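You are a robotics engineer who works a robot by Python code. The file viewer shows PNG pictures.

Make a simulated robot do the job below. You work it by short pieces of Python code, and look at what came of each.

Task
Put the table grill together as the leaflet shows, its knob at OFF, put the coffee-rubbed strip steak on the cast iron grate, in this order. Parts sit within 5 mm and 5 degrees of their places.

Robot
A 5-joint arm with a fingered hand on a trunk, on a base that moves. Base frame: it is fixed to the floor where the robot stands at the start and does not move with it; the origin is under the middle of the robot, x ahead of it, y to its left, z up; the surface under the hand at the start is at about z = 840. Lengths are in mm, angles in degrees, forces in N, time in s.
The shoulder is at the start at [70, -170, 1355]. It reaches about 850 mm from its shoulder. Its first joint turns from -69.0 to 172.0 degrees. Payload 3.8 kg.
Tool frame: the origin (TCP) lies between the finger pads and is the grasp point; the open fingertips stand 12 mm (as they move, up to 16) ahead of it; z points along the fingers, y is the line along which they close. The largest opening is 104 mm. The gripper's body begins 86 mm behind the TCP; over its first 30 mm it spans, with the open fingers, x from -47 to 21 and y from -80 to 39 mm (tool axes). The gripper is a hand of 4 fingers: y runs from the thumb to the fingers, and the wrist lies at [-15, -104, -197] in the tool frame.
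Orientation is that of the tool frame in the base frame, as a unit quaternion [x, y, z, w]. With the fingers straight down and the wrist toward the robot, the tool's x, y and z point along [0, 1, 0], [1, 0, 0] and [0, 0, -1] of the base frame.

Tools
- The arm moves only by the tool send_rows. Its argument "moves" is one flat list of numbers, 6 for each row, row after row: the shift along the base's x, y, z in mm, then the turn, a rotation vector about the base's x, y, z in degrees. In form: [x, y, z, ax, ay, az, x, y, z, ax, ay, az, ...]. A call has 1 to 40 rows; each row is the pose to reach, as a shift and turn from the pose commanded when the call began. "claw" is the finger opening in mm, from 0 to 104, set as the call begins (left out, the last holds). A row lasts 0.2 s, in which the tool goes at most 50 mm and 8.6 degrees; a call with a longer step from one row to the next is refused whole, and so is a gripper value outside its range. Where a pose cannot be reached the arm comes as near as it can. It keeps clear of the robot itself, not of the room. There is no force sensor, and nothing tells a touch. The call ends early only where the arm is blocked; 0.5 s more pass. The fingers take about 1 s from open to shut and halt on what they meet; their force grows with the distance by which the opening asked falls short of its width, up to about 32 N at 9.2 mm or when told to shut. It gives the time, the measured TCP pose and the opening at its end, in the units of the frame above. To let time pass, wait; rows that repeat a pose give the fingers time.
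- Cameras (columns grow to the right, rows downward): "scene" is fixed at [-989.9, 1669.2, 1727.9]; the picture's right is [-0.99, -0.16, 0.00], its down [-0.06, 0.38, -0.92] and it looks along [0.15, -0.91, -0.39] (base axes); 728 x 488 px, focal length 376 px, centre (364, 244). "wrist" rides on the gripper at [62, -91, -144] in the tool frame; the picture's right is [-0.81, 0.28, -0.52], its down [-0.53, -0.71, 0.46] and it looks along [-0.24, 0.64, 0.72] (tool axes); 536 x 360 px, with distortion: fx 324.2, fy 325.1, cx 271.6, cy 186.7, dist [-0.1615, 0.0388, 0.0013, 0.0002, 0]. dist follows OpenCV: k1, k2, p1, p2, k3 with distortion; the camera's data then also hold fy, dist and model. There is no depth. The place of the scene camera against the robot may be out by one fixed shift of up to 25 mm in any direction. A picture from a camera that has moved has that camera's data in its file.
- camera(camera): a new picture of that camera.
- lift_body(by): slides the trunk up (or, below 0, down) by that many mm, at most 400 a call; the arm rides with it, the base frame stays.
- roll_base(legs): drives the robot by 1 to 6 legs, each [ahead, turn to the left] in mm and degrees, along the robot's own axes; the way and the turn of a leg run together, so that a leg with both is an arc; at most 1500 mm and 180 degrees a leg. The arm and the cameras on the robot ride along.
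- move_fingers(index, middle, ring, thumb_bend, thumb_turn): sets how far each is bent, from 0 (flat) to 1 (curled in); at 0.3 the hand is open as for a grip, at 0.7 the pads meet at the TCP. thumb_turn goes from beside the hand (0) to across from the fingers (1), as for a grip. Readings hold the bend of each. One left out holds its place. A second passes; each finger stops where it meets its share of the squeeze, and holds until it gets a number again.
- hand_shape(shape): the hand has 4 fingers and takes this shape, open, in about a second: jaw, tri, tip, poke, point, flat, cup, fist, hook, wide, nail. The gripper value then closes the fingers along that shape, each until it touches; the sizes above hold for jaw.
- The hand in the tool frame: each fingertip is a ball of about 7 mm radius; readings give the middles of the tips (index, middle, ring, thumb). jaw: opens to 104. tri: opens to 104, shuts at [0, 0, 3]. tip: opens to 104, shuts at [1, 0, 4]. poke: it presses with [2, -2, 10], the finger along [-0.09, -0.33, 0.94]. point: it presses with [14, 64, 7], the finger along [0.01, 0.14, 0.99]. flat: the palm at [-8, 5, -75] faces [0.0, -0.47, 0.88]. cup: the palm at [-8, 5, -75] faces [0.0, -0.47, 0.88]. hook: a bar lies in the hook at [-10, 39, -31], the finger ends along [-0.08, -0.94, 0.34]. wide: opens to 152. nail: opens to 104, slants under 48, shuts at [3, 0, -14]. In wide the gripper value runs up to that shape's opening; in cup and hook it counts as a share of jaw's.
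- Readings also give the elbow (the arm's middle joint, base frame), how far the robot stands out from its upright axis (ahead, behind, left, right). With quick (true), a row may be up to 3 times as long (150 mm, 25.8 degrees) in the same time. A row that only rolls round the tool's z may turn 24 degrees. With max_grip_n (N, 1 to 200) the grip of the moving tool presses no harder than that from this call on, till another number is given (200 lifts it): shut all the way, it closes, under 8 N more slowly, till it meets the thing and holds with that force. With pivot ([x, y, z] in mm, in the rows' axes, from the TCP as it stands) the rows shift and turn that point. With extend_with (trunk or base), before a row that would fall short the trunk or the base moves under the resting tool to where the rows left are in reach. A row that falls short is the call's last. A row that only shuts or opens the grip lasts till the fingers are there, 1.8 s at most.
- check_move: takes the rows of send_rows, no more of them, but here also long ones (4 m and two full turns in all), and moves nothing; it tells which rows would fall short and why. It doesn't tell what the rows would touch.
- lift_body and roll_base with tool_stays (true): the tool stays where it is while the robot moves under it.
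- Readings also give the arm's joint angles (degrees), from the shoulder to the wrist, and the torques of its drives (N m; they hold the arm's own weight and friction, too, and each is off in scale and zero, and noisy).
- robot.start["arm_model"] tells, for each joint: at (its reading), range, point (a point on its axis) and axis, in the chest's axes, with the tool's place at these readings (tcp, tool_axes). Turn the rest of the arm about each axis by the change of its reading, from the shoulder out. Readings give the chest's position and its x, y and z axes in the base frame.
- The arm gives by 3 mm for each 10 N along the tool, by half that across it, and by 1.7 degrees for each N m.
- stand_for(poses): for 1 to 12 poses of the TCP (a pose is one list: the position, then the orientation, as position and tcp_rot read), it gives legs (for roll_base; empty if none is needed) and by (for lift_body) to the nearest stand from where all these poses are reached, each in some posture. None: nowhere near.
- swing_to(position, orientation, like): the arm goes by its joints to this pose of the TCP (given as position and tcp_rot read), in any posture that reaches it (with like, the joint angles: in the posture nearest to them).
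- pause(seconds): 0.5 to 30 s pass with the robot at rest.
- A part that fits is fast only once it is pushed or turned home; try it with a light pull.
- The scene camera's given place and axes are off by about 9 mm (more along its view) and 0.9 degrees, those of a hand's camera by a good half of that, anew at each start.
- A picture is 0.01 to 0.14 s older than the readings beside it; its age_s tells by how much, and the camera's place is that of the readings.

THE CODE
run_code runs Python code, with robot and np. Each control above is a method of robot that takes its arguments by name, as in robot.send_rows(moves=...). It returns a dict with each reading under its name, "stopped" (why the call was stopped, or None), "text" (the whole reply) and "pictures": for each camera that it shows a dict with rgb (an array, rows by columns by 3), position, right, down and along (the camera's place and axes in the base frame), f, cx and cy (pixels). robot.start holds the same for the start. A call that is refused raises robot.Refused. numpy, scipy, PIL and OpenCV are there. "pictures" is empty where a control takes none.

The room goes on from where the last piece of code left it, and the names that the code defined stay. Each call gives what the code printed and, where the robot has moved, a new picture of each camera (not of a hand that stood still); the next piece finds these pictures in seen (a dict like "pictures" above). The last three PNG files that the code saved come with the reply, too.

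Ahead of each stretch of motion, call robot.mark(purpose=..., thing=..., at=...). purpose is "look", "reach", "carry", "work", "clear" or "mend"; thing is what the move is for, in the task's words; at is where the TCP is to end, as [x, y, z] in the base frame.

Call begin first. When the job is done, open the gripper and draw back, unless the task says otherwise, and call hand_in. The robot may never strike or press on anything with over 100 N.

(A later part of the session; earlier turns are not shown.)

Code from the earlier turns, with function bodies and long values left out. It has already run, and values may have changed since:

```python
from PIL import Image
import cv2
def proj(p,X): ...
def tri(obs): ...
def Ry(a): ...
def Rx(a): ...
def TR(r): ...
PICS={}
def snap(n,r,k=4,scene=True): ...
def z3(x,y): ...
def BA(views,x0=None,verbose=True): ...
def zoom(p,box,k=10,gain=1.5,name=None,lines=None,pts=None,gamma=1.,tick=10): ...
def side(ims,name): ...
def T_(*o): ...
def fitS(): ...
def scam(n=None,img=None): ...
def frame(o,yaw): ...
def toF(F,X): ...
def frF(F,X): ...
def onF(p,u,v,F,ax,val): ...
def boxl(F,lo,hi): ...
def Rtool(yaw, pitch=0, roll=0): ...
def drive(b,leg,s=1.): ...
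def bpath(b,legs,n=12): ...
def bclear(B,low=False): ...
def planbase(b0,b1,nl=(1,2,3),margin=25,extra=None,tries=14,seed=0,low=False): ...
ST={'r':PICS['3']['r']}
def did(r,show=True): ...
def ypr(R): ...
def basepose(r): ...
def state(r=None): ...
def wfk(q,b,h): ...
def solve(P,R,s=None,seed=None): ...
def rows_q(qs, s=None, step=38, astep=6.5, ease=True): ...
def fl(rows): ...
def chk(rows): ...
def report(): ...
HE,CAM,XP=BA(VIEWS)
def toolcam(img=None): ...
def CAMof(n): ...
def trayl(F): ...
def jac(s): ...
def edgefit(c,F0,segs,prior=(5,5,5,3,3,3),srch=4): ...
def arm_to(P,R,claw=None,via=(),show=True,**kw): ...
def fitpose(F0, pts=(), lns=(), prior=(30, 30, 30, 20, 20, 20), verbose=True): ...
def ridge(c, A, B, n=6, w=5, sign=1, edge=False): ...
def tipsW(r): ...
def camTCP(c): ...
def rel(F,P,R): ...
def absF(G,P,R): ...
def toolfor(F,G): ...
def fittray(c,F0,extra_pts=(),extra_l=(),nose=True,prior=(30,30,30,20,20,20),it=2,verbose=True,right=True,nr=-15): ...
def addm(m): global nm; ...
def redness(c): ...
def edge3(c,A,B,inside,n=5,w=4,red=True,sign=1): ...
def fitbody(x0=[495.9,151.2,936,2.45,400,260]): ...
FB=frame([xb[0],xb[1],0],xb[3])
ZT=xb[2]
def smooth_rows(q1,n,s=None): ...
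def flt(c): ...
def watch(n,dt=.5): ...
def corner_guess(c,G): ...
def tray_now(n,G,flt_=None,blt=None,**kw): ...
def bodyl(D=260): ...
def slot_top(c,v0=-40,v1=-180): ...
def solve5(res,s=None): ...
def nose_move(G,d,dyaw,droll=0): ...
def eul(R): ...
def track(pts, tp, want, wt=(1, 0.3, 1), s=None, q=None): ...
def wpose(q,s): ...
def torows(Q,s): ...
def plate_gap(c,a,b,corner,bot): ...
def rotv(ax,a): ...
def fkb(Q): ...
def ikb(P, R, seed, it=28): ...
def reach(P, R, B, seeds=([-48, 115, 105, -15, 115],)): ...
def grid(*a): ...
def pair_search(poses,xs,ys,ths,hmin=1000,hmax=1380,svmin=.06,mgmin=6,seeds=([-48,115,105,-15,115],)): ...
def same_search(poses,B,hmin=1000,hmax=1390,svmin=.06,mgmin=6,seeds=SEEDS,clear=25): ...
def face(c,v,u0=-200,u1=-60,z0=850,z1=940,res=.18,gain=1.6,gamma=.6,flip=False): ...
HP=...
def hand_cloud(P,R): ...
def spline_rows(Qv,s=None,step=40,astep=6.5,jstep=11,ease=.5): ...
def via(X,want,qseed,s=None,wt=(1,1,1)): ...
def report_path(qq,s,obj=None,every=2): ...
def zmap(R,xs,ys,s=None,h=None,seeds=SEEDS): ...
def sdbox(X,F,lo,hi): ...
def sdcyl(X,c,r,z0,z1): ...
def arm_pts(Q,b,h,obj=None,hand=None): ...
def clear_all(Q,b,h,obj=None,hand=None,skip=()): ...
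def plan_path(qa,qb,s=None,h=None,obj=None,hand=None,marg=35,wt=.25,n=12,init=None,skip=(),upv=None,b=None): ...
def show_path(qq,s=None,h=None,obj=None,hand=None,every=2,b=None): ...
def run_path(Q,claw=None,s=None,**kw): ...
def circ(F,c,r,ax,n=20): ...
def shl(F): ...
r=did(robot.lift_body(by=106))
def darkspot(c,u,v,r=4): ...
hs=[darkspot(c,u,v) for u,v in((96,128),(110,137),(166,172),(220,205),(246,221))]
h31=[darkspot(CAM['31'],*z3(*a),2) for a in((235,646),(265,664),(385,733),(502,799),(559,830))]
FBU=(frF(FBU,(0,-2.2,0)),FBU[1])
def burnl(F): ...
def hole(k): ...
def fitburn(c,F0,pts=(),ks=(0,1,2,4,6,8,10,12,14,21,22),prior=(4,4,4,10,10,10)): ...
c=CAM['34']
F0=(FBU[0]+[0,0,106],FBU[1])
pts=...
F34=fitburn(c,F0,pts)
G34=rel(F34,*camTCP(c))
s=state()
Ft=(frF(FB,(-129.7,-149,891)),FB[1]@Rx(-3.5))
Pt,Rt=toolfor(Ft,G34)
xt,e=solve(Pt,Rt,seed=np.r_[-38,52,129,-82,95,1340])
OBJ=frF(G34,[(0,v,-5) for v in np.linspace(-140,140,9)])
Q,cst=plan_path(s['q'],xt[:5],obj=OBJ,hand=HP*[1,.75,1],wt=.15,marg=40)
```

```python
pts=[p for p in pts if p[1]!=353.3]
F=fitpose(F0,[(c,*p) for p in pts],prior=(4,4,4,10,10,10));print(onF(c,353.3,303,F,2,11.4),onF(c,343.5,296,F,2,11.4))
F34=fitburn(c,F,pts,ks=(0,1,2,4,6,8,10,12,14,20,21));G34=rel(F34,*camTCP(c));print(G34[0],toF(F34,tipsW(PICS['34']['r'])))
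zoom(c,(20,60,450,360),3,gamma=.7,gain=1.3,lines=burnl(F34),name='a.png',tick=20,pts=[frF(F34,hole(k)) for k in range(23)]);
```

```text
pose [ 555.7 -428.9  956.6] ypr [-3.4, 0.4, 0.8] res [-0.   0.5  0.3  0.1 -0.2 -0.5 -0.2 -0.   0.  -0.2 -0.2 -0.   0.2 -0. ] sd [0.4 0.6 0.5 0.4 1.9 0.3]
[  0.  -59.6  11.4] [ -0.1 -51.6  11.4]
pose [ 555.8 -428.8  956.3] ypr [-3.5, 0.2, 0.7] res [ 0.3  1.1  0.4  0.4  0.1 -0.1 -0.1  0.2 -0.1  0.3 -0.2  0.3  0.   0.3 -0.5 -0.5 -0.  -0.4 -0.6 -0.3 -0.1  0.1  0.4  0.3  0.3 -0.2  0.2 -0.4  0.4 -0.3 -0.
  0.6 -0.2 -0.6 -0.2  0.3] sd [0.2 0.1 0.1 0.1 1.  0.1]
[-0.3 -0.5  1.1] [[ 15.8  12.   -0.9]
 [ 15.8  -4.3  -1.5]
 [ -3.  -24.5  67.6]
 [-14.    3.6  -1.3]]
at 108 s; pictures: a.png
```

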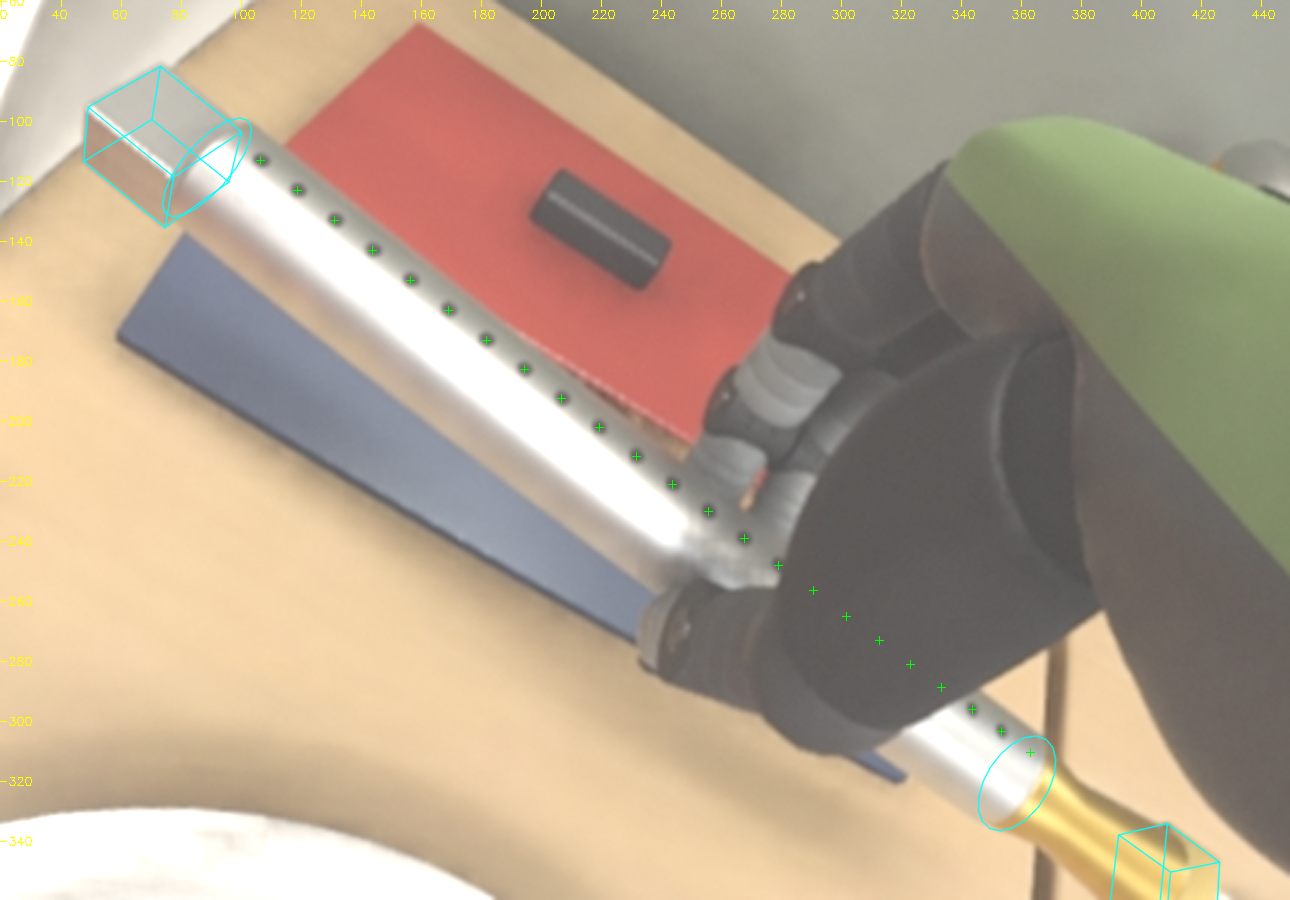

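```python
s=state()
for rl in (-3.5,0,3.5):
    Ft=(frF(FB,(-129.7,-147,891)),FB[1]@Rx(rl));Pt,Rt=toolfor(Ft,G34);print(rl,Pt,eul(Rt))
    B=np.array([[*s['b'][:2],th] for th in (50,55,60.2,65,70,75,80)])
    for sd_ in ([-35,48,128,-82,90],[-58,90,135,-75,130]):
        Q_,h,mg,sv=reach(Pt,Rt,B,(sd_,))
        for i in range(len(B)):
            if mg[i]>0: print('   ',B[i,2],Q_[i],h[i].round(),(sv[i]*100).round(1))
```

```text
-3.5 [371.2  -1.8 892.1] [ 9.4  2.4 -4.1]
    50.0 [-16.   36.5 135.4 -95.6  57.2] 1276.0 17.5
    55.0 [-25.4  43.3 132.3 -88.3  70.2] 1308.0 22.5
    60.2 [-34.6  50.8 130.2 -83.2  84.2] 1329.0 21.2
    65.0 [-43.7  58.5 129.2 -79.9  98.6] 1340.0 14.6
    70.0 [-55.5  69.2 129.  -77.4 117.4] 1344.0 7.7
    70.0 [-55.5  69.2 129.  -77.4 117.4] 1344.0 7.7
0 [371.2  -1.9 892.1] [ 9.2  2.9 -0.6]
    50.0 [-20.   37.3 132.8 -87.3  61.8] 1298.0 19.3
    55.0 [-28.5  45.1 131.1 -82.1  75.2] 1318.0 22.6
    60.2 [-38.2  54.6 130.5 -78.6  91.2] 1328.0 16.1
    65.0 [-50.1  67.5 131.2 -76.5 111.4] 1328.0 7.6
3.5 [371.2  -2.  892.1] [9.  3.3 2.9]
    50.0 [-23.2  38.4 130.6 -80.   66.2] 1314.0 20.0
    55.0 [-31.6  47.6 130.5 -76.7  80.8] 1323.0 19.2
    60.2 [-43.1  61.7 132.  -74.9 101.6] 1319.0 9.6
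at 108 s; pictures: none, as the robot has not moved
```

```python
Ft=(frF(FB,(-129.7,-150,891)),FB[1]@Rx(-3.5));Pt,Rt=toolfor(Ft,G34)
xt,e=solve(Pt,Rt,seed=np.r_[-35,51,130,-83,84,1329]);print(xt,e)
OBJ=frF(G34,[(0,v,-5) for v in np.linspace(-140,140,9)]);HPc=HP*[1,.75,1];HPc[-5:]=HP[-5:]
Q,cst=plan_path(s['q'],xt[:5],obj=OBJ,hand=HPc,wt=.15,marg=40);print(cst);show_path(Q,obj=OBJ,hand=HPc,every=1)
```

```text
[ -35.3   51.6  130.6  -83.    85.1 1328. ] 3.8247544025316666e-13
622.7505451665268
0 [-40.   56.6  24.   25.8  98.5] [ 556.5 -427.4  959. ] [3.4 3.3 0.1] {'table': 80, 'body': 68, 'leaf': 81}
1 [-42.8  58.5  34.4  16.1  96.6] [ 567.4 -398.7  951.8] [ 6.7  2.7 -3.7] {'table': 70, 'body': 57, 'leaf': 55}
2 [-46.3  61.   45.2   5.3  94.9] [ 573.7 -370.5  950. ] [10.   1.8 -8.6] {'table': 56, 'body': 55, 'leaf': 43}
3 [-50.6  64.5  56.5  -6.9  93.7] [ 575.  -344.   954.7] [ 13.2   0.6 -14.8] {'table': 46, 'body': 51, 'leaf': 40}
4 [-54.6  68.5  67.7 -21.1  92.8] [ 573.  -319.8  965.6] [ 15.3   0.1 -22.3] {'table': 39, 'body': 46, 'leaf': 40}
5 [-56.1  71.1  77.8 -37.1  91.7] [ 567.9 -296.6  980.3] [ 15.2   1.4 -29.7] {'table': 39, 'body': 45, 'leaf': 39}
6 [-53.5  71.1  86.3 -52.2  89.6] [ 559.4 -265.9  996. ] [ 13.2   4.5 -34.3] {'table': 46, 'body': 39, 'leaf': 39}
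7 [-47.8  69.   93.5 -63.9  88.6] [ 548.5 -220.9 1009. ] [  9.4   8.3 -33.1] {'table': 63, 'body': 45, 'leaf': 42}
8 [-42.   66.  100.3 -72.3  88.3] [ 530.9 -171.  1018.6] [  5.7  10.5 -28.5] {'table': 83, 'body': 46, 'leaf': 54}
9 [-37.7  62.8 107.3 -77.9  88.1] [ 504.8 -121.8 1026. ] [  3.6  10.5 -22.6] {'table': 103, 'body': 39, 'leaf': 80}
10 [-35.6  59.5 114.8 -80.9  87.3] [ 467.2  -77.6 1031. ] [  4.4   8.5 -16.8] {'table': 120, 'body': 49, 'leaf': 118}
11 [-35.1  55.8 122.7 -82.5  86.2] [ 421.5  -38.8 1037.4] [  6.7   5.6 -10.8] {'table': 139, 'body': 68}
12 [-35.3  51.6 130.6 -83.   85.1] [ 371.1   -4.2 1047.9] [ 9.4  2.6 -4. ] {'body': 94}
at 108 s; pictures: none, as the robot has not moved
```

```python
def run_path(Q,claw=None,s=None,grip=None,**kw):
    s=s or state();rows,qq=spline_rows(Q[1:],s,**kw);assert len(rows)<=40,len(rows)
    t=robot.check_move(moves=fl(rows))['text'].split('\n')[0]
    if not t.startswith('every row'): print('CHECK:',t);raise RuntimeError(t)
    a=dict(moves=fl(rows))
    if claw is not None:a['claw']=claw
    if grip is not None:a['max_grip_n']=grip
    r=did(robot.send_rows(**a));print(len(rows),'rows; joint miss',state(r)['q']-Q[-1],'tips',r['fingertips']);return r
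r=run_path(Q,grip=14,step=30,astep=5)
w=snap('35',r,k=3);c=CAMof('35')
def seatl(): 
    L=[frF(FB,[(-8,-7.6,ZT),(-252,-7.6,ZT),(-252,-286,ZT),(-8,-286,ZT),(-8,-7.6,ZT)])]
    for v,a,b in((-26.5,9.5,12.5),(-267.5,13.8,16.8)): L.append(frF(FB,[(-129.7+u,v,z) for u,z in((-35,909),(-31,896),(-b,896),(-a,881),(a,881),(b,896),(31,896),(35,909))]))
    return L
zoom(c,(0,40,460,360),3,gamma=.7,gain=1.3,lines=burnl(absF(G34,*camTCP(c)))+seatl(),name='a.png',tick=20);
```

```text
None t 113.0 P [371.5, -5.0, 1048.4] w 17.2 q [-35.4, 51.8, 130.8, -83.2, 85.2] base [-119.8, -61.6, 60.2] h 1483.0 ypr [9.5, 2.6, -4.1]
22 rows; joint miss [-0.1  0.2  0.2 -0.2  0.1] tips [[8.9, 16.0, 2.7], [-10.3, 15.1, 3.5], [-25.4, -3.7, -65.7], [-0.9, -15.3, 2.8]]
at 113 s; pictures: scene, wrist, a.png
```

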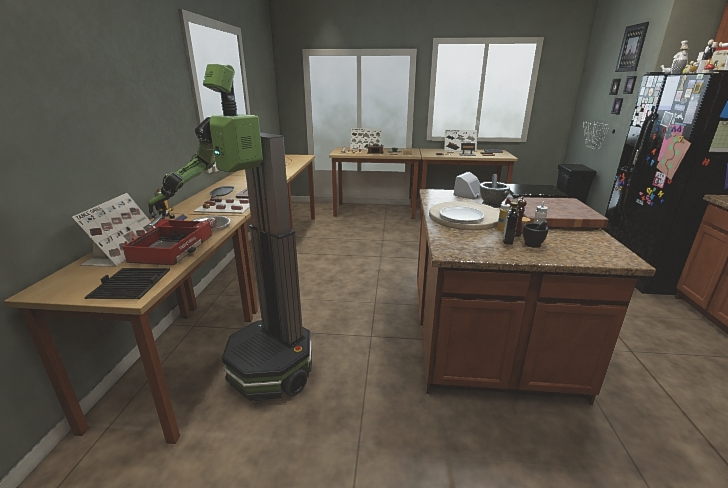

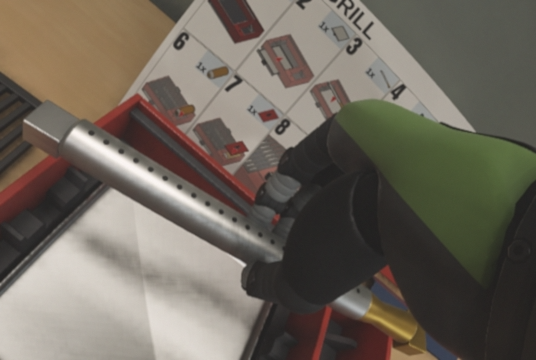

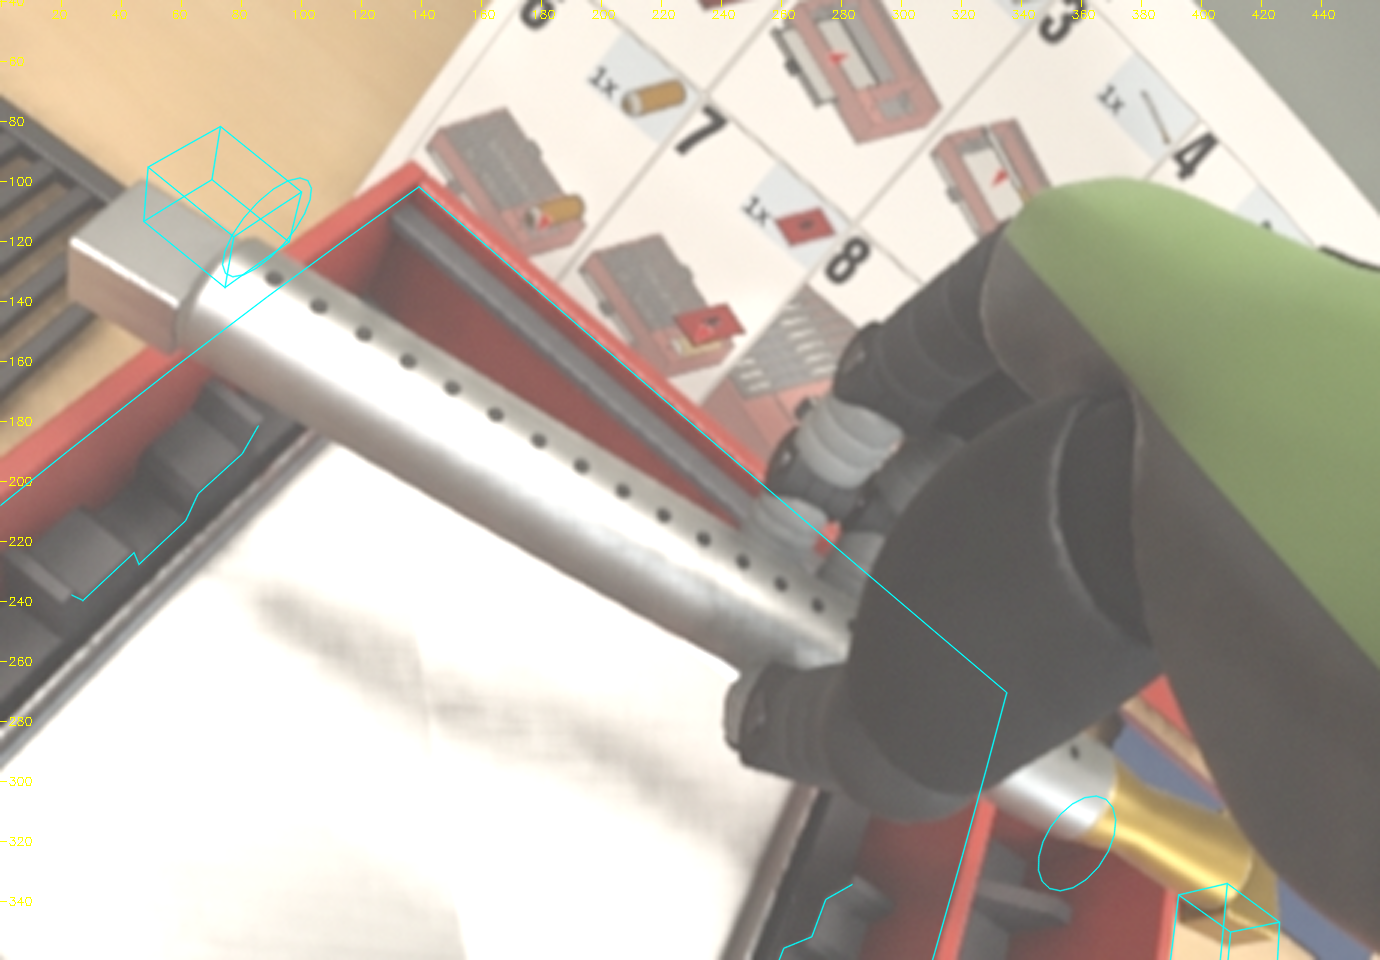

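```python
pts=[((-8.2,137.7,4),23,119.5,.8),((8.2,137.7,4),47,99,1),((-8.2,118.5,4),59.5,141.5,1),(hole(0),91,132,.5),(hole(21),358,290,.5),((-12.5,-137.7,4),426.5,351,1.)]
F=fitpose(absF(G34,*camTCP(c)),[(c,*p) for p in pts],prior=(4,4,4,10,10,10))
F35=fitburn(c,F,pts[:3]+pts[-1:],ks=(0,1,2,4,6,8,10,12,21));G35=rel(F35,*camTCP(c));print(toF(FB,F35[0]))
s=state();Ft=(frF(FB,(-129.7,-150.5,891)),FB[1]@Rx(-3.5));Pt,Rt=toolfor(Ft,G35);xt,e=solve(Pt,Rt);print(eul(Rt),xt,e,s['q'])
r=did(robot.send_rows(moves=fl(smooth_rows(xt[:5],6))))
zb=absF(G35,*TR(r))[0][2]
r=did(robot.lift_body(by=float(963-zb)));print(r['fingertips'])
w=snap('36',r,k=3);c=CAMof('36')
zoom(c,(0,40,460,360),3,gamma=.7,gain=1.3,lines=burnl(absF(G35,*camTCP(c)))+seatl(),name='a.png',tick=20);
```

```text
pose [ 371.5   -8.5 1047. ] ypr [11.7, -1.1, -2.6] res [ 0.5 -0.8 -0.3  0.4 -0.  -0.3 -0.4  0.5  0.4 -0.2 -0.5  0.2] sd [0.4 0.3 0.3 0.3 2.2 0.2]
pose [ 371.4   -8.5 1046.7] ypr [11.6, -0.1, -2.6] res [ 0.6 -0.1 -0.2  0.7 -0.1  0.2 -0.9  0.8  0.1  0.   0.   0.2 -0.3 -0.3 -0.5 -0.2 -0.3  0.1  0.  -0.   0.7  0.1  0.5 -0.1 -0.  -0.3] sd [0.4 0.1 0.2 0.2 2.  0.1]
[-129.4 -153.2 1046.7]
[ 0.3  2.7 -5. ] [ -28.9   47.2  132.5  -95.7   85.  1310.3] 1.2246660815725483e-11 [-35.4  51.8 130.8 -83.2  85.2]
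None t 115.0 P [369.8, -3.3, 1064.0] w 15.5 q [-29.0, 47.2, 132.5, -95.7, 84.9] base [-119.8, -61.6, 60.2] h 1483.0 ypr [0.4, 2.7, -5.1]
None t 116.7 P [369.4, -3.6, 963.8] w 15.4 q [-29.1, 47.5, 132.7, -95.8, 85.2] base [-119.8, -61.6, 60.2] h 1382.1 ypr [0.4, 2.7, -5.1]
[[8.9, 16.0, 2.7], [-8.9, 15.9, 3.2], [-25.4, -3.7, -65.7], [-0.1, -14.3, 3.0]]
at 117 s; pictures: scene, wrist, a.png
```

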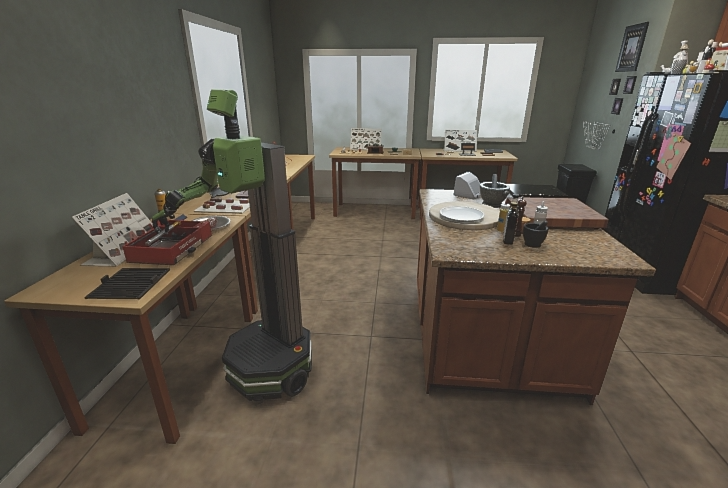

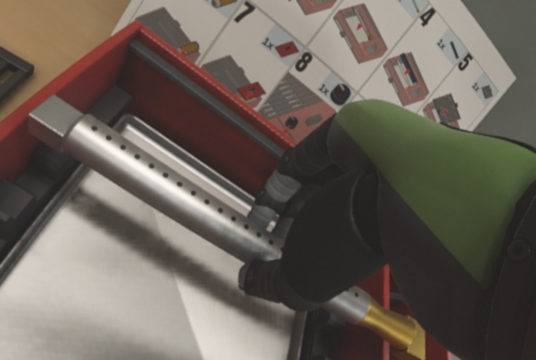

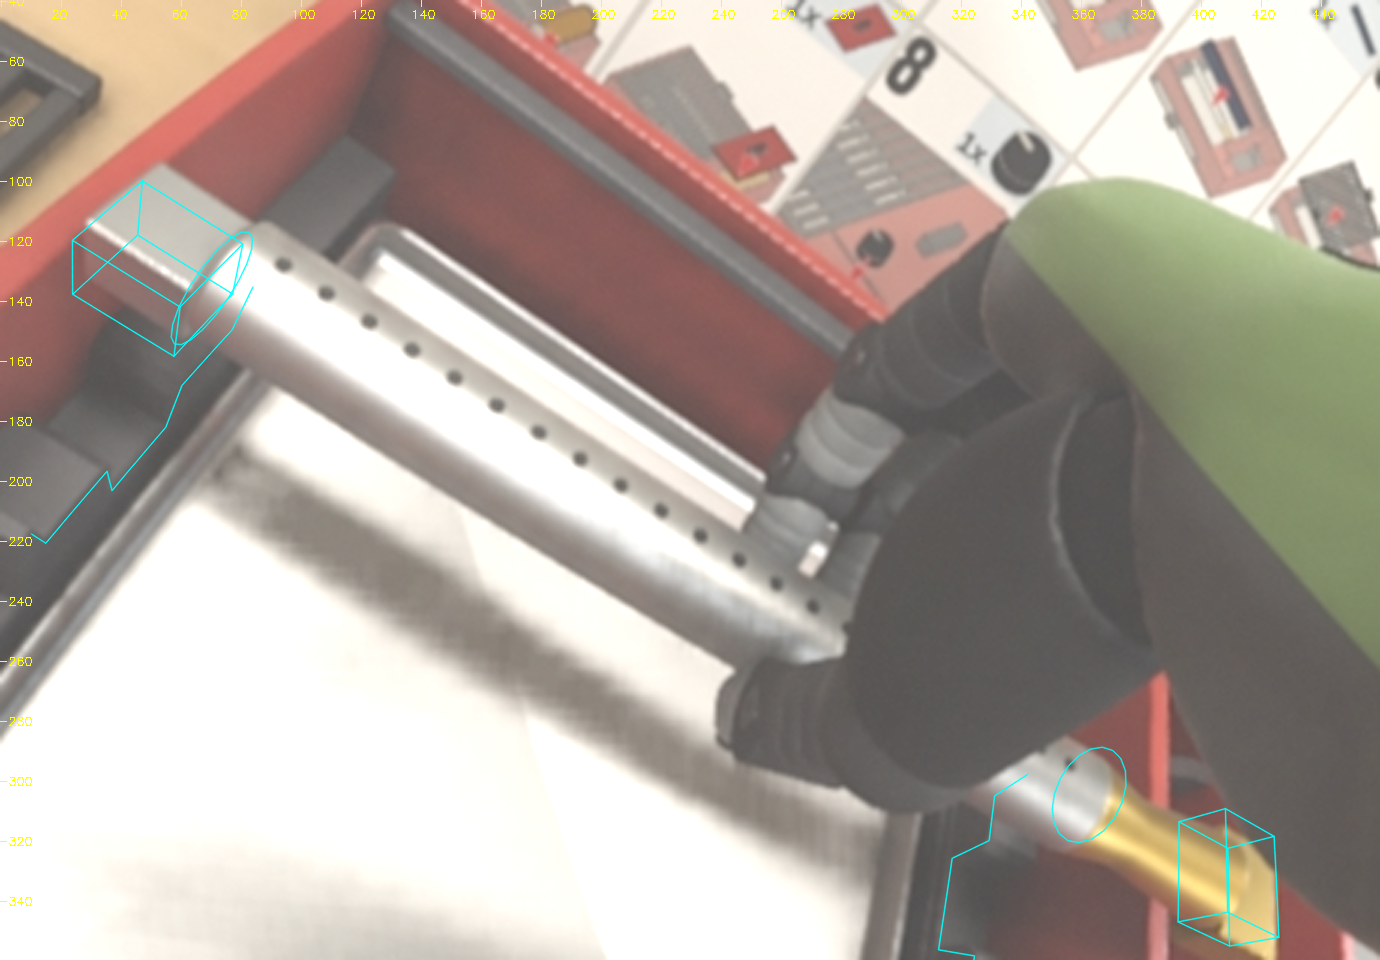

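```python
pts=[((-8.2,137.7,4),28.5,113,.8),((8.2,137.7,4),53,93.5,1),(hole(0),94,127.5,.5),(hole(21),356.5,294,.5),((-12.5,-137.7,4),424.5,360,2.)]
F=fitpose(absF(G35,*camTCP(c)),[(c,*p) for p in pts],prior=(2,2,2,3,3,5))
F36=fitburn(c,F,pts[:2],ks=(0,1,2,4,6,8,10,12,21),prior=(2,2,2,2,2,2));G36=rel(F36,*camTCP(c))
def ends(F): print('left end',toF(FB,frF(F,[(0,137.7,-10),(0,137.7,4)])).round(1).tolist(),'right end',toF(FB,frF(F,[(0,-137.7,-10),(0,-137.7,4)])).round(1).tolist())
ends(F36)
side([zoom(c,(0,15,160,150),5,gamma=.7,gain=1.3,lines=burnl(F36)+bodyl()[:2]+bodyl()[-1:]),zoom(c,(340,255,450,360),7,gamma=.7,gain=1.3,lines=burnl(F36)+[frF(FB,[(0,v,ZT),(-200,v,ZT)]) for v in(-286,-294)])],'a.png')
e=edge3(c,frF(FB,(-15,0,ZT)),frF(FB,(-125,0,ZT)),frF(FB,(-15,-10,ZT)),5);print(np.array([onF(c,u,v,FB,2,ZT) for u,v in e])[:,1])
```

```text
pose [369.   -6.2 962.8] ypr [0.4, 0.9, -3.4] res [ 0.5 -0.5 -0.4  0.5 -0.1  0.1  0.1  0.2 -0.2 -0.6] sd [0.4 0.3 0.3 0.4 1.9 0.3]
pose [368.9  -6.1 962.5] ypr [0.3, 1.6, -3.6] res [ 0.7  0.2 -0.2  0.9 -0.1 -0.6 -0.5 -0.3 -0.4 -0.1  0.3  0.2  0.4  0.5 -0.   0.   0.4 -0.2 -0.2 -0.3 -0.2  0.2] sd [0.4 0.1 0.2 0.2 1.6 0.1]
left end [[-126.2, -14.0, 943.8], [-126.5, -13.1, 957.8]] right end [[-136.9, -288.7, 961.2], [-137.2, -287.8, 975.1]]
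[1.2 1.5 1.4 1.4 1.4]
at 117 s; pictures: a.png
```

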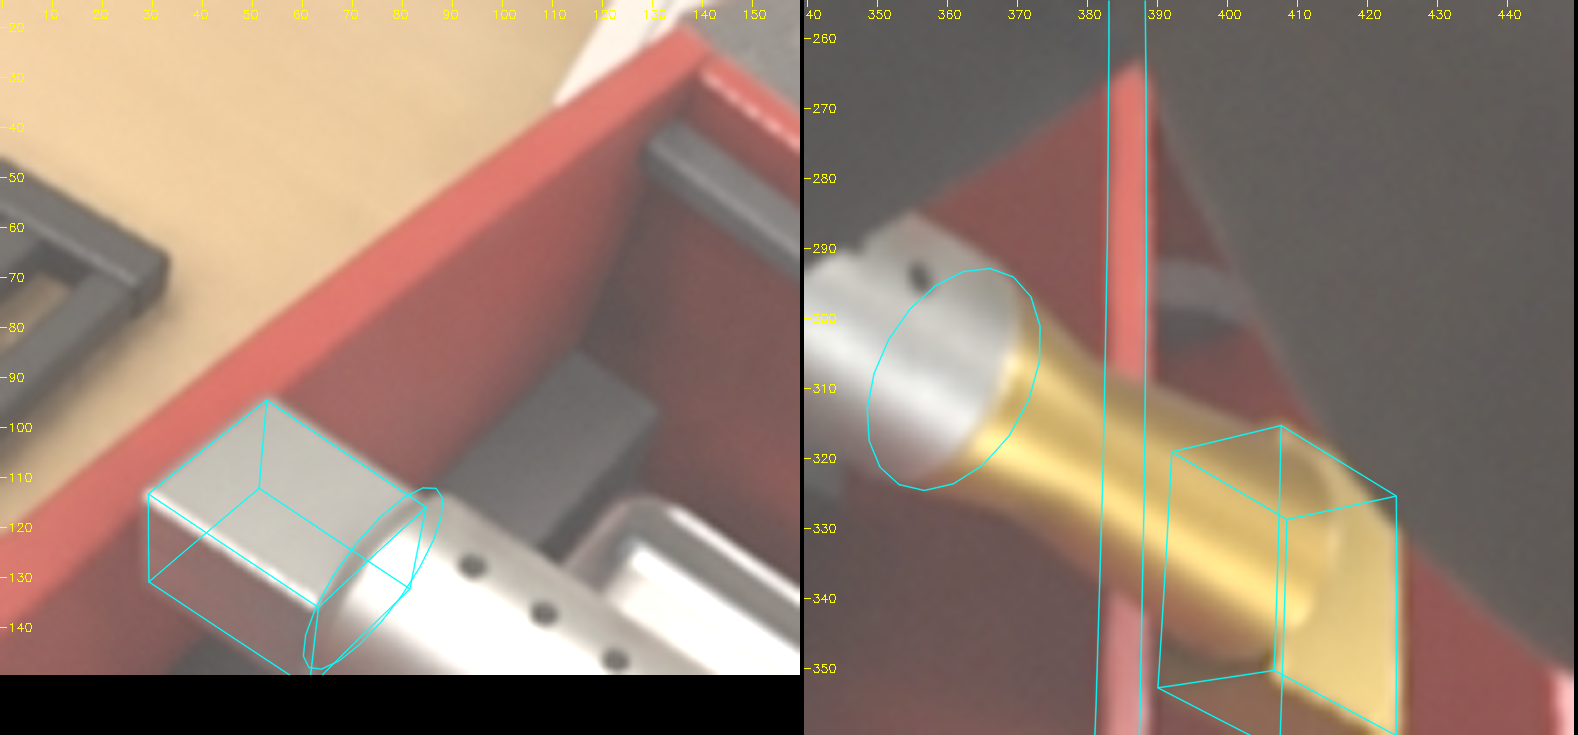

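```python
def obj_move(G,Fnow,Ft,n=5,do=True):
    # take the held thing from Fnow (as seen) to Ft's x, y and orientation; returns the trunk move that is left
    s=state();Pt,Rt=toolfor(Ft,G);P0,R0=toolfor(Fnow,G)
    xt,e=solve(s['P']+Pt-P0,Rt@R0.T@s['R'],s);assert e<.5,(xt,e)
    rise=wfk(xt[:5],s['b'],s['h'])[0][2]-s['p'][2];print('dq',xt[:5]-s['q'],'arm changes z by',round(rise,1))
    return xt,rise
Ft=(frF(FB,(-129.7,-146.6,950)),FB[1]@Rx(-3.6));xt,rise=obj_move(G36,F36,Ft)
r=did(robot.lift_body(by=float(-11-max(rise,0)*.5)))
r=did(robot.send_rows(moves=fl(smooth_rows(xt[:5],5))));print(r['fingertips'])
w=snap('37',r,k=3,scene=False);c=CAMof('37')
F37=fitburn(c,absF(G36,*camTCP(c)),ks=(0,1,2,4,6,8,10,12,21),prior=(2,2,2,2,1,2));ends(F37)
side([zoom(c,(0,15,160,150),5,gamma=.7,gain=1.3,lines=burnl(F37)),zoom(c,(340,255,450,360),7,gamma=.7,gain=1.3,lines=burnl(F37)+[frF(FB,[(0,v,ZT),(-200,v,ZT)]) for v in(-286,-294)])],'a.png')
e=edge3(c,frF(FB,(-15,0,ZT)),frF(FB,(-100,0,ZT)),frF(FB,(-15,-10,ZT)),5);print(np.array([onF(c,u,v,FB,2,ZT) for u,v in e])[:,1])
```

```text
dq [ 0.5 -2.2 -3.6  4.6 -3.3] arm changes z by -19.8
None t 117.5 P [369.5, -2.8, 953.3] w 15.4 q [-29.1, 47.4, 132.6, -95.8, 85.1] base [-119.8, -61.6, 60.2] h 1373.5 ypr [0.4, 2.7, -5.1]
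None t 118.8 P [372.3, 0.4, 934.4] w 15.6 q [-28.8, 45.4, 128.9, -90.7, 82.2] base [-119.8, -61.6, 60.2] h 1373.5 ypr [2.4, 1.4, -4.8]
[[8.9, 16.0, 2.7], [-8.9, 15.9, 3.2], [-25.4, -3.7, -65.7], [-0.1, -14.3, 3.0]]
pose [372.   -2.1 931.7] ypr [2.5, 0.2, -3.6] res [-0.4 -0.2  0.2 -0.1  0.4  0.3 -0.  -0.  -0.  -0.  -0.3  0.4  0.2  0.1 -0.2 -0.3  0.1 -0. ] sd [0.3 0.1 0.2 0.2 1.  0.2]
left end [[-128.6, -10.1, 913.0], [-128.7, -9.2, 927.0]] right end [[-128.4, -285.0, 930.5], [-128.4, -284.1, 944.4]]
[-1.3  1.   1.   0.9  0.8]
at 119 s; pictures: scene, wrist, a.png
```

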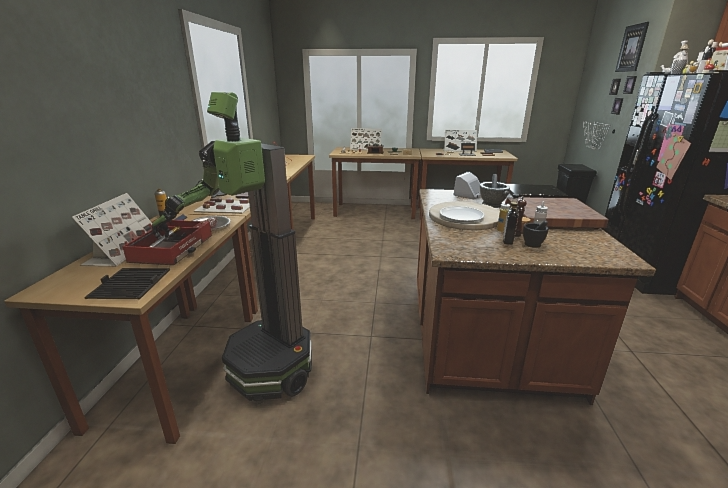

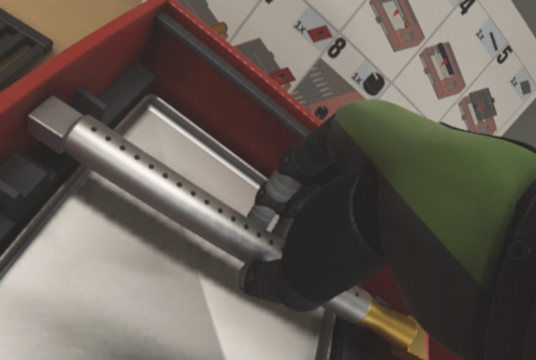

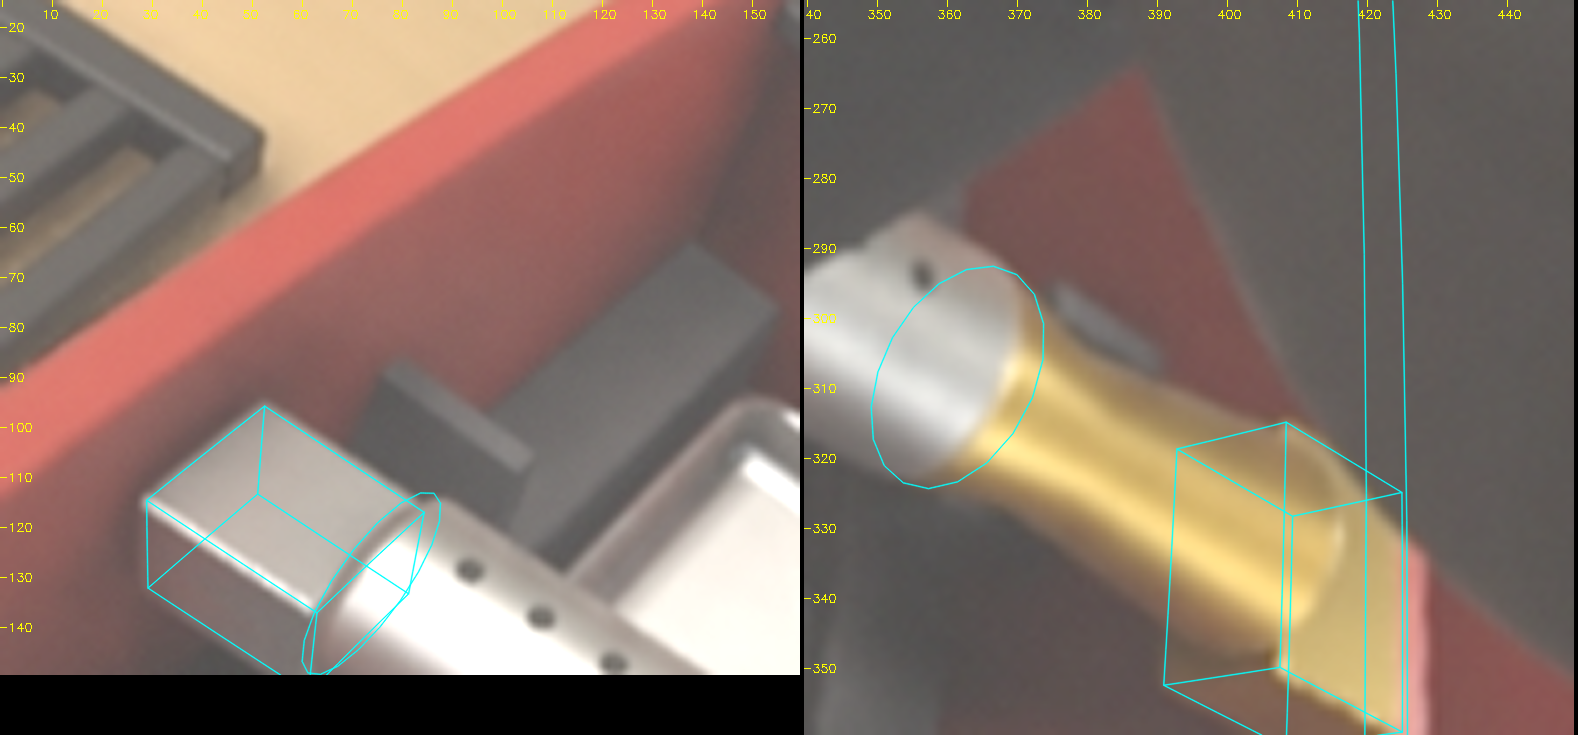

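```python
G37=rel(F37,*camTCP(c))
Ft=(frF(FB,(-129.7,-146.9,931)),FB[1]@Rx(-.8));xt,rise=obj_move(G37,F37,Ft)
# notch as seen in this picture
Image.fromarray(np.hstack([face(c,-26.5,gain=2),face(CAM['36'],-26.5,gain=2)])).save('a.png')
```

```text
dq [-2.4  0.9 -0.9  4.7  3.6] arm changes z by -8.9
at 119 s; pictures: a.png
```

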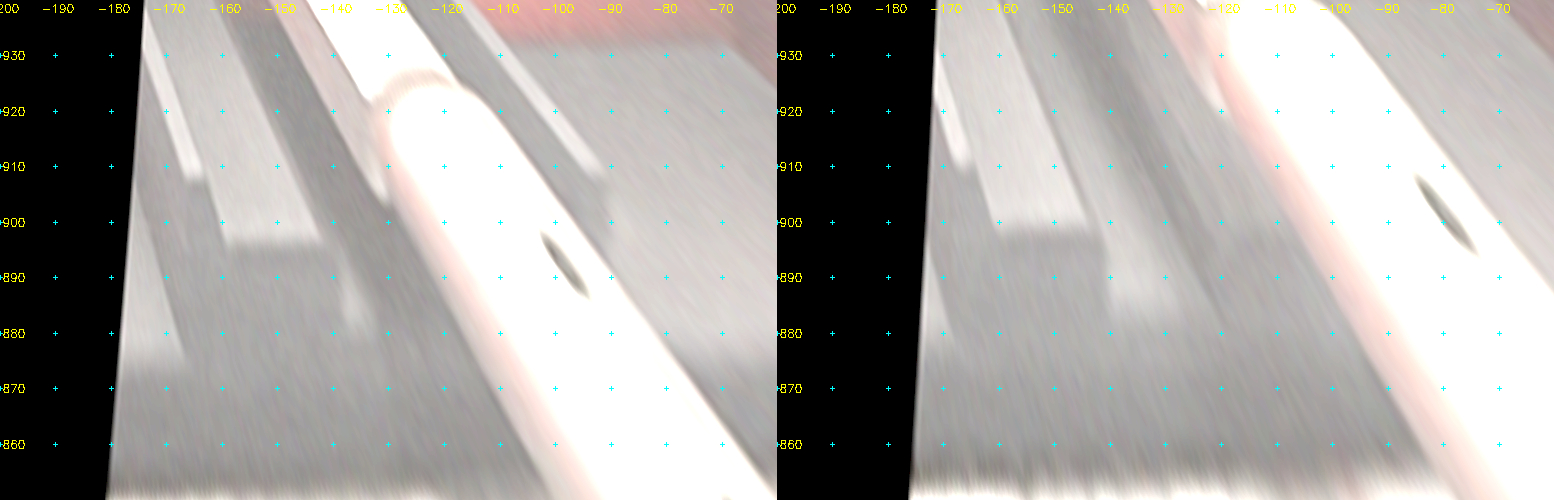

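```python
r=did(robot.send_rows(moves=fl(smooth_rows(xt[:5],4))))
F=absF(G37,*TR(r));ends(F)
r=did(robot.lift_body(by=float(892.0-F[0][2])));print(r['fingertips'])
w=snap('38',r,k=3,scene=False);c=CAMof('38')
F38=fitburn(c,absF(G37,*camTCP(c)),ks=(0,1,2,4,6,8,10,12,21),prior=(2,2,2,2,1,2));ends(F38)
zoom(c,(0,40,460,360),3,gamma=.6,gain=1.3,lines=seatl(),name='a.png',tick=20);
```

```text
None t 120.3 P [370.6, 2.2, 926.0] w 15.6 q [-30.5, 45.7, 128.1, -86.9, 84.8] base [-119.8, -61.6, 60.2] h 1373.5 ypr [2.3, 0.9, -2.4]
left end [[-129.9, -7.6, 911.7], [-129.9, -7.3, 925.7]] right end [[-129.7, -282.9, 917.6], [-129.6, -282.6, 931.6]]
None t 121.4 P [368.8, 2.2, 891.1] w 11.2 q [-30.6, 45.7, 128.1, -86.9, 84.8] base [-119.8, -61.6, 60.2] h 1340.5 ypr [2.3, 0.9, -2.4]
[[7.5, 8.1, 0.9], [-9.0, 5.1, 0.7], [-25.4, -3.7, -65.7], [-1.2, -4.2, -0.4]]
pose [369.9   0.9 892. ] ypr [5.0, -0.3, 0.9] res [ 1.3 -2.3  2.2 -0.2 -1.5 -1.  -0.7  1.1  0.2  3.5 -8.6  0.3  8.4 -0.5 -9.3  4.9  1.4 -4.6] sd [0.4 0.1 0.4 0.3 1.  0.3]
left end [[-136.8, -6.1, 884.2], [-136.7, -6.3, 898.2]] right end [[-124.4, -281.2, 879.8], [-124.3, -281.4, 893.8]]
at 121 s; pictures: scene, wrist, a.png
```

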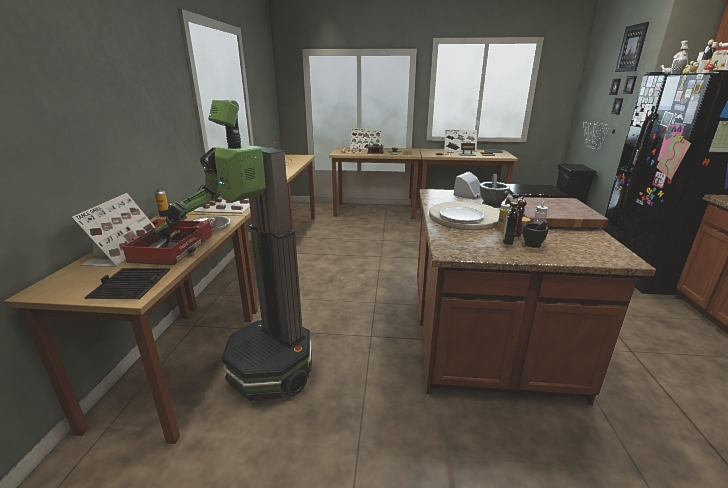

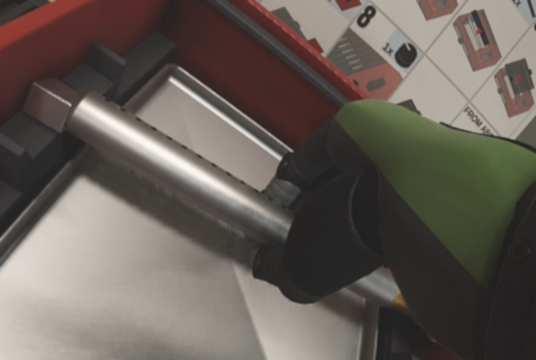

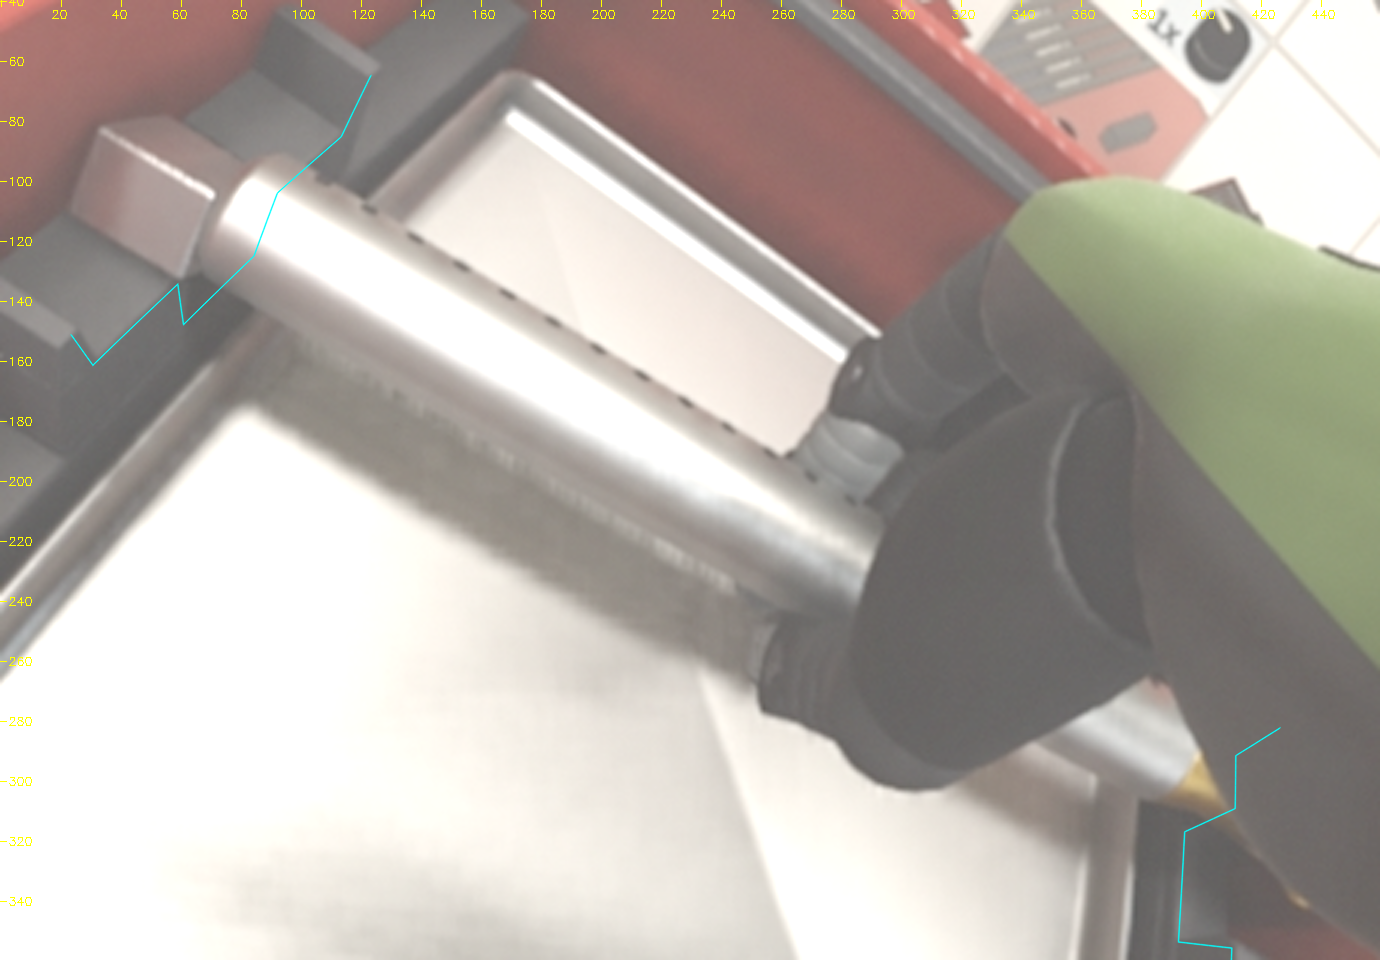

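```python
w=snap('38',ST['r'],k=6,scene=True);c=CAMof('38')
pts=[((-8.2,137.7,4),33.5,82.5,.7),((8.2,137.7,4),55,77.5,1.5),((-8.2,118.5,4),71,104.5,.7),((-8.2,137.5,-10),23,110,1),((-8.2,118.5,-10),59,132.5,1)]+[(hole(k),*darkspot(c,u,v,2),.6) for k,u,v in((1,122.5,109),(2,138,118.5),(4,168.5,137.5),(6,199,156),(8,228,173.5),(11,270,198.5))]
F=fitpose((frF(FB,(-131,-146,903)),FB[1]@Ry(30)),[(c,*p) for p in pts],prior=(5,3,10,10,30,10));F38=F;ends(F)
print(toF(FB,F[0]),toF(F,tipsW(ST['r'])),toF(FB,tipsW(ST['r'])))
print('left block',toF(FB,frF(F,[(-8.2,128,-10),(8.2,128,-10)])),'gold',toF(FB,frF(F,[(-12.5,-128,-10),(12.5,-128,-10)])))
zoom(c,(0,40,460,360),3,gamma=.6,gain=1.3,lines=seatl()+burnl(F),name='a.png',tick=20)
side([zoom(c,(0,50,130,180),6,gamma=.6,gain=1.5),zoom(c,(350,260,470,360),6,gamma=.5,gain=1.6)],'b.png')
zoom(scam('38'),(135,205,205,260),20,gamma=.6,gain=1.3,name='c.png');
```

```text
pose [373.   -1.2 910.2] ypr [3.2, -31.4, -2.7] res [-0.1 -0.8 -0.7  0.9  1.2  1.1 -0.2  0.3  0.9  0.1 -1.1 -0.2 -0.  -0.4 -0.2 -0.5  0.1 -0.3  0.5  0.2 -0.4  0.7] sd [0.9 0.1 1.  0.3 2.  0.7]
left end [[-138.0, -9.1, 896.1], [-130.7, -8.3, 908.0]] right end [[-127.4, -284.0, 907.3], [-120.1, -283.3, 919.3]]
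[-127.5 -146.   910.2] [[ 14.1  11.7 -14.5]
 [ 10.9  -4.7 -16.3]
 [-32.6 -20.6  34.9]
 [  2.7   3.5 -20.2]] [[-123.4 -135.   890. ]
 [-126.5 -151.5  890.9]
 [-136.4 -165.   957.8]
 [-135.8 -143.6  891.5]]
left block [[-144.6  -18.8  900.7]
 [-130.6  -18.6  892.2]] gold [[-138.5 -274.5  913.4]
 [-117.1 -274.2  900.4]]
at 121 s; pictures: a.png, b.png, c.png
```

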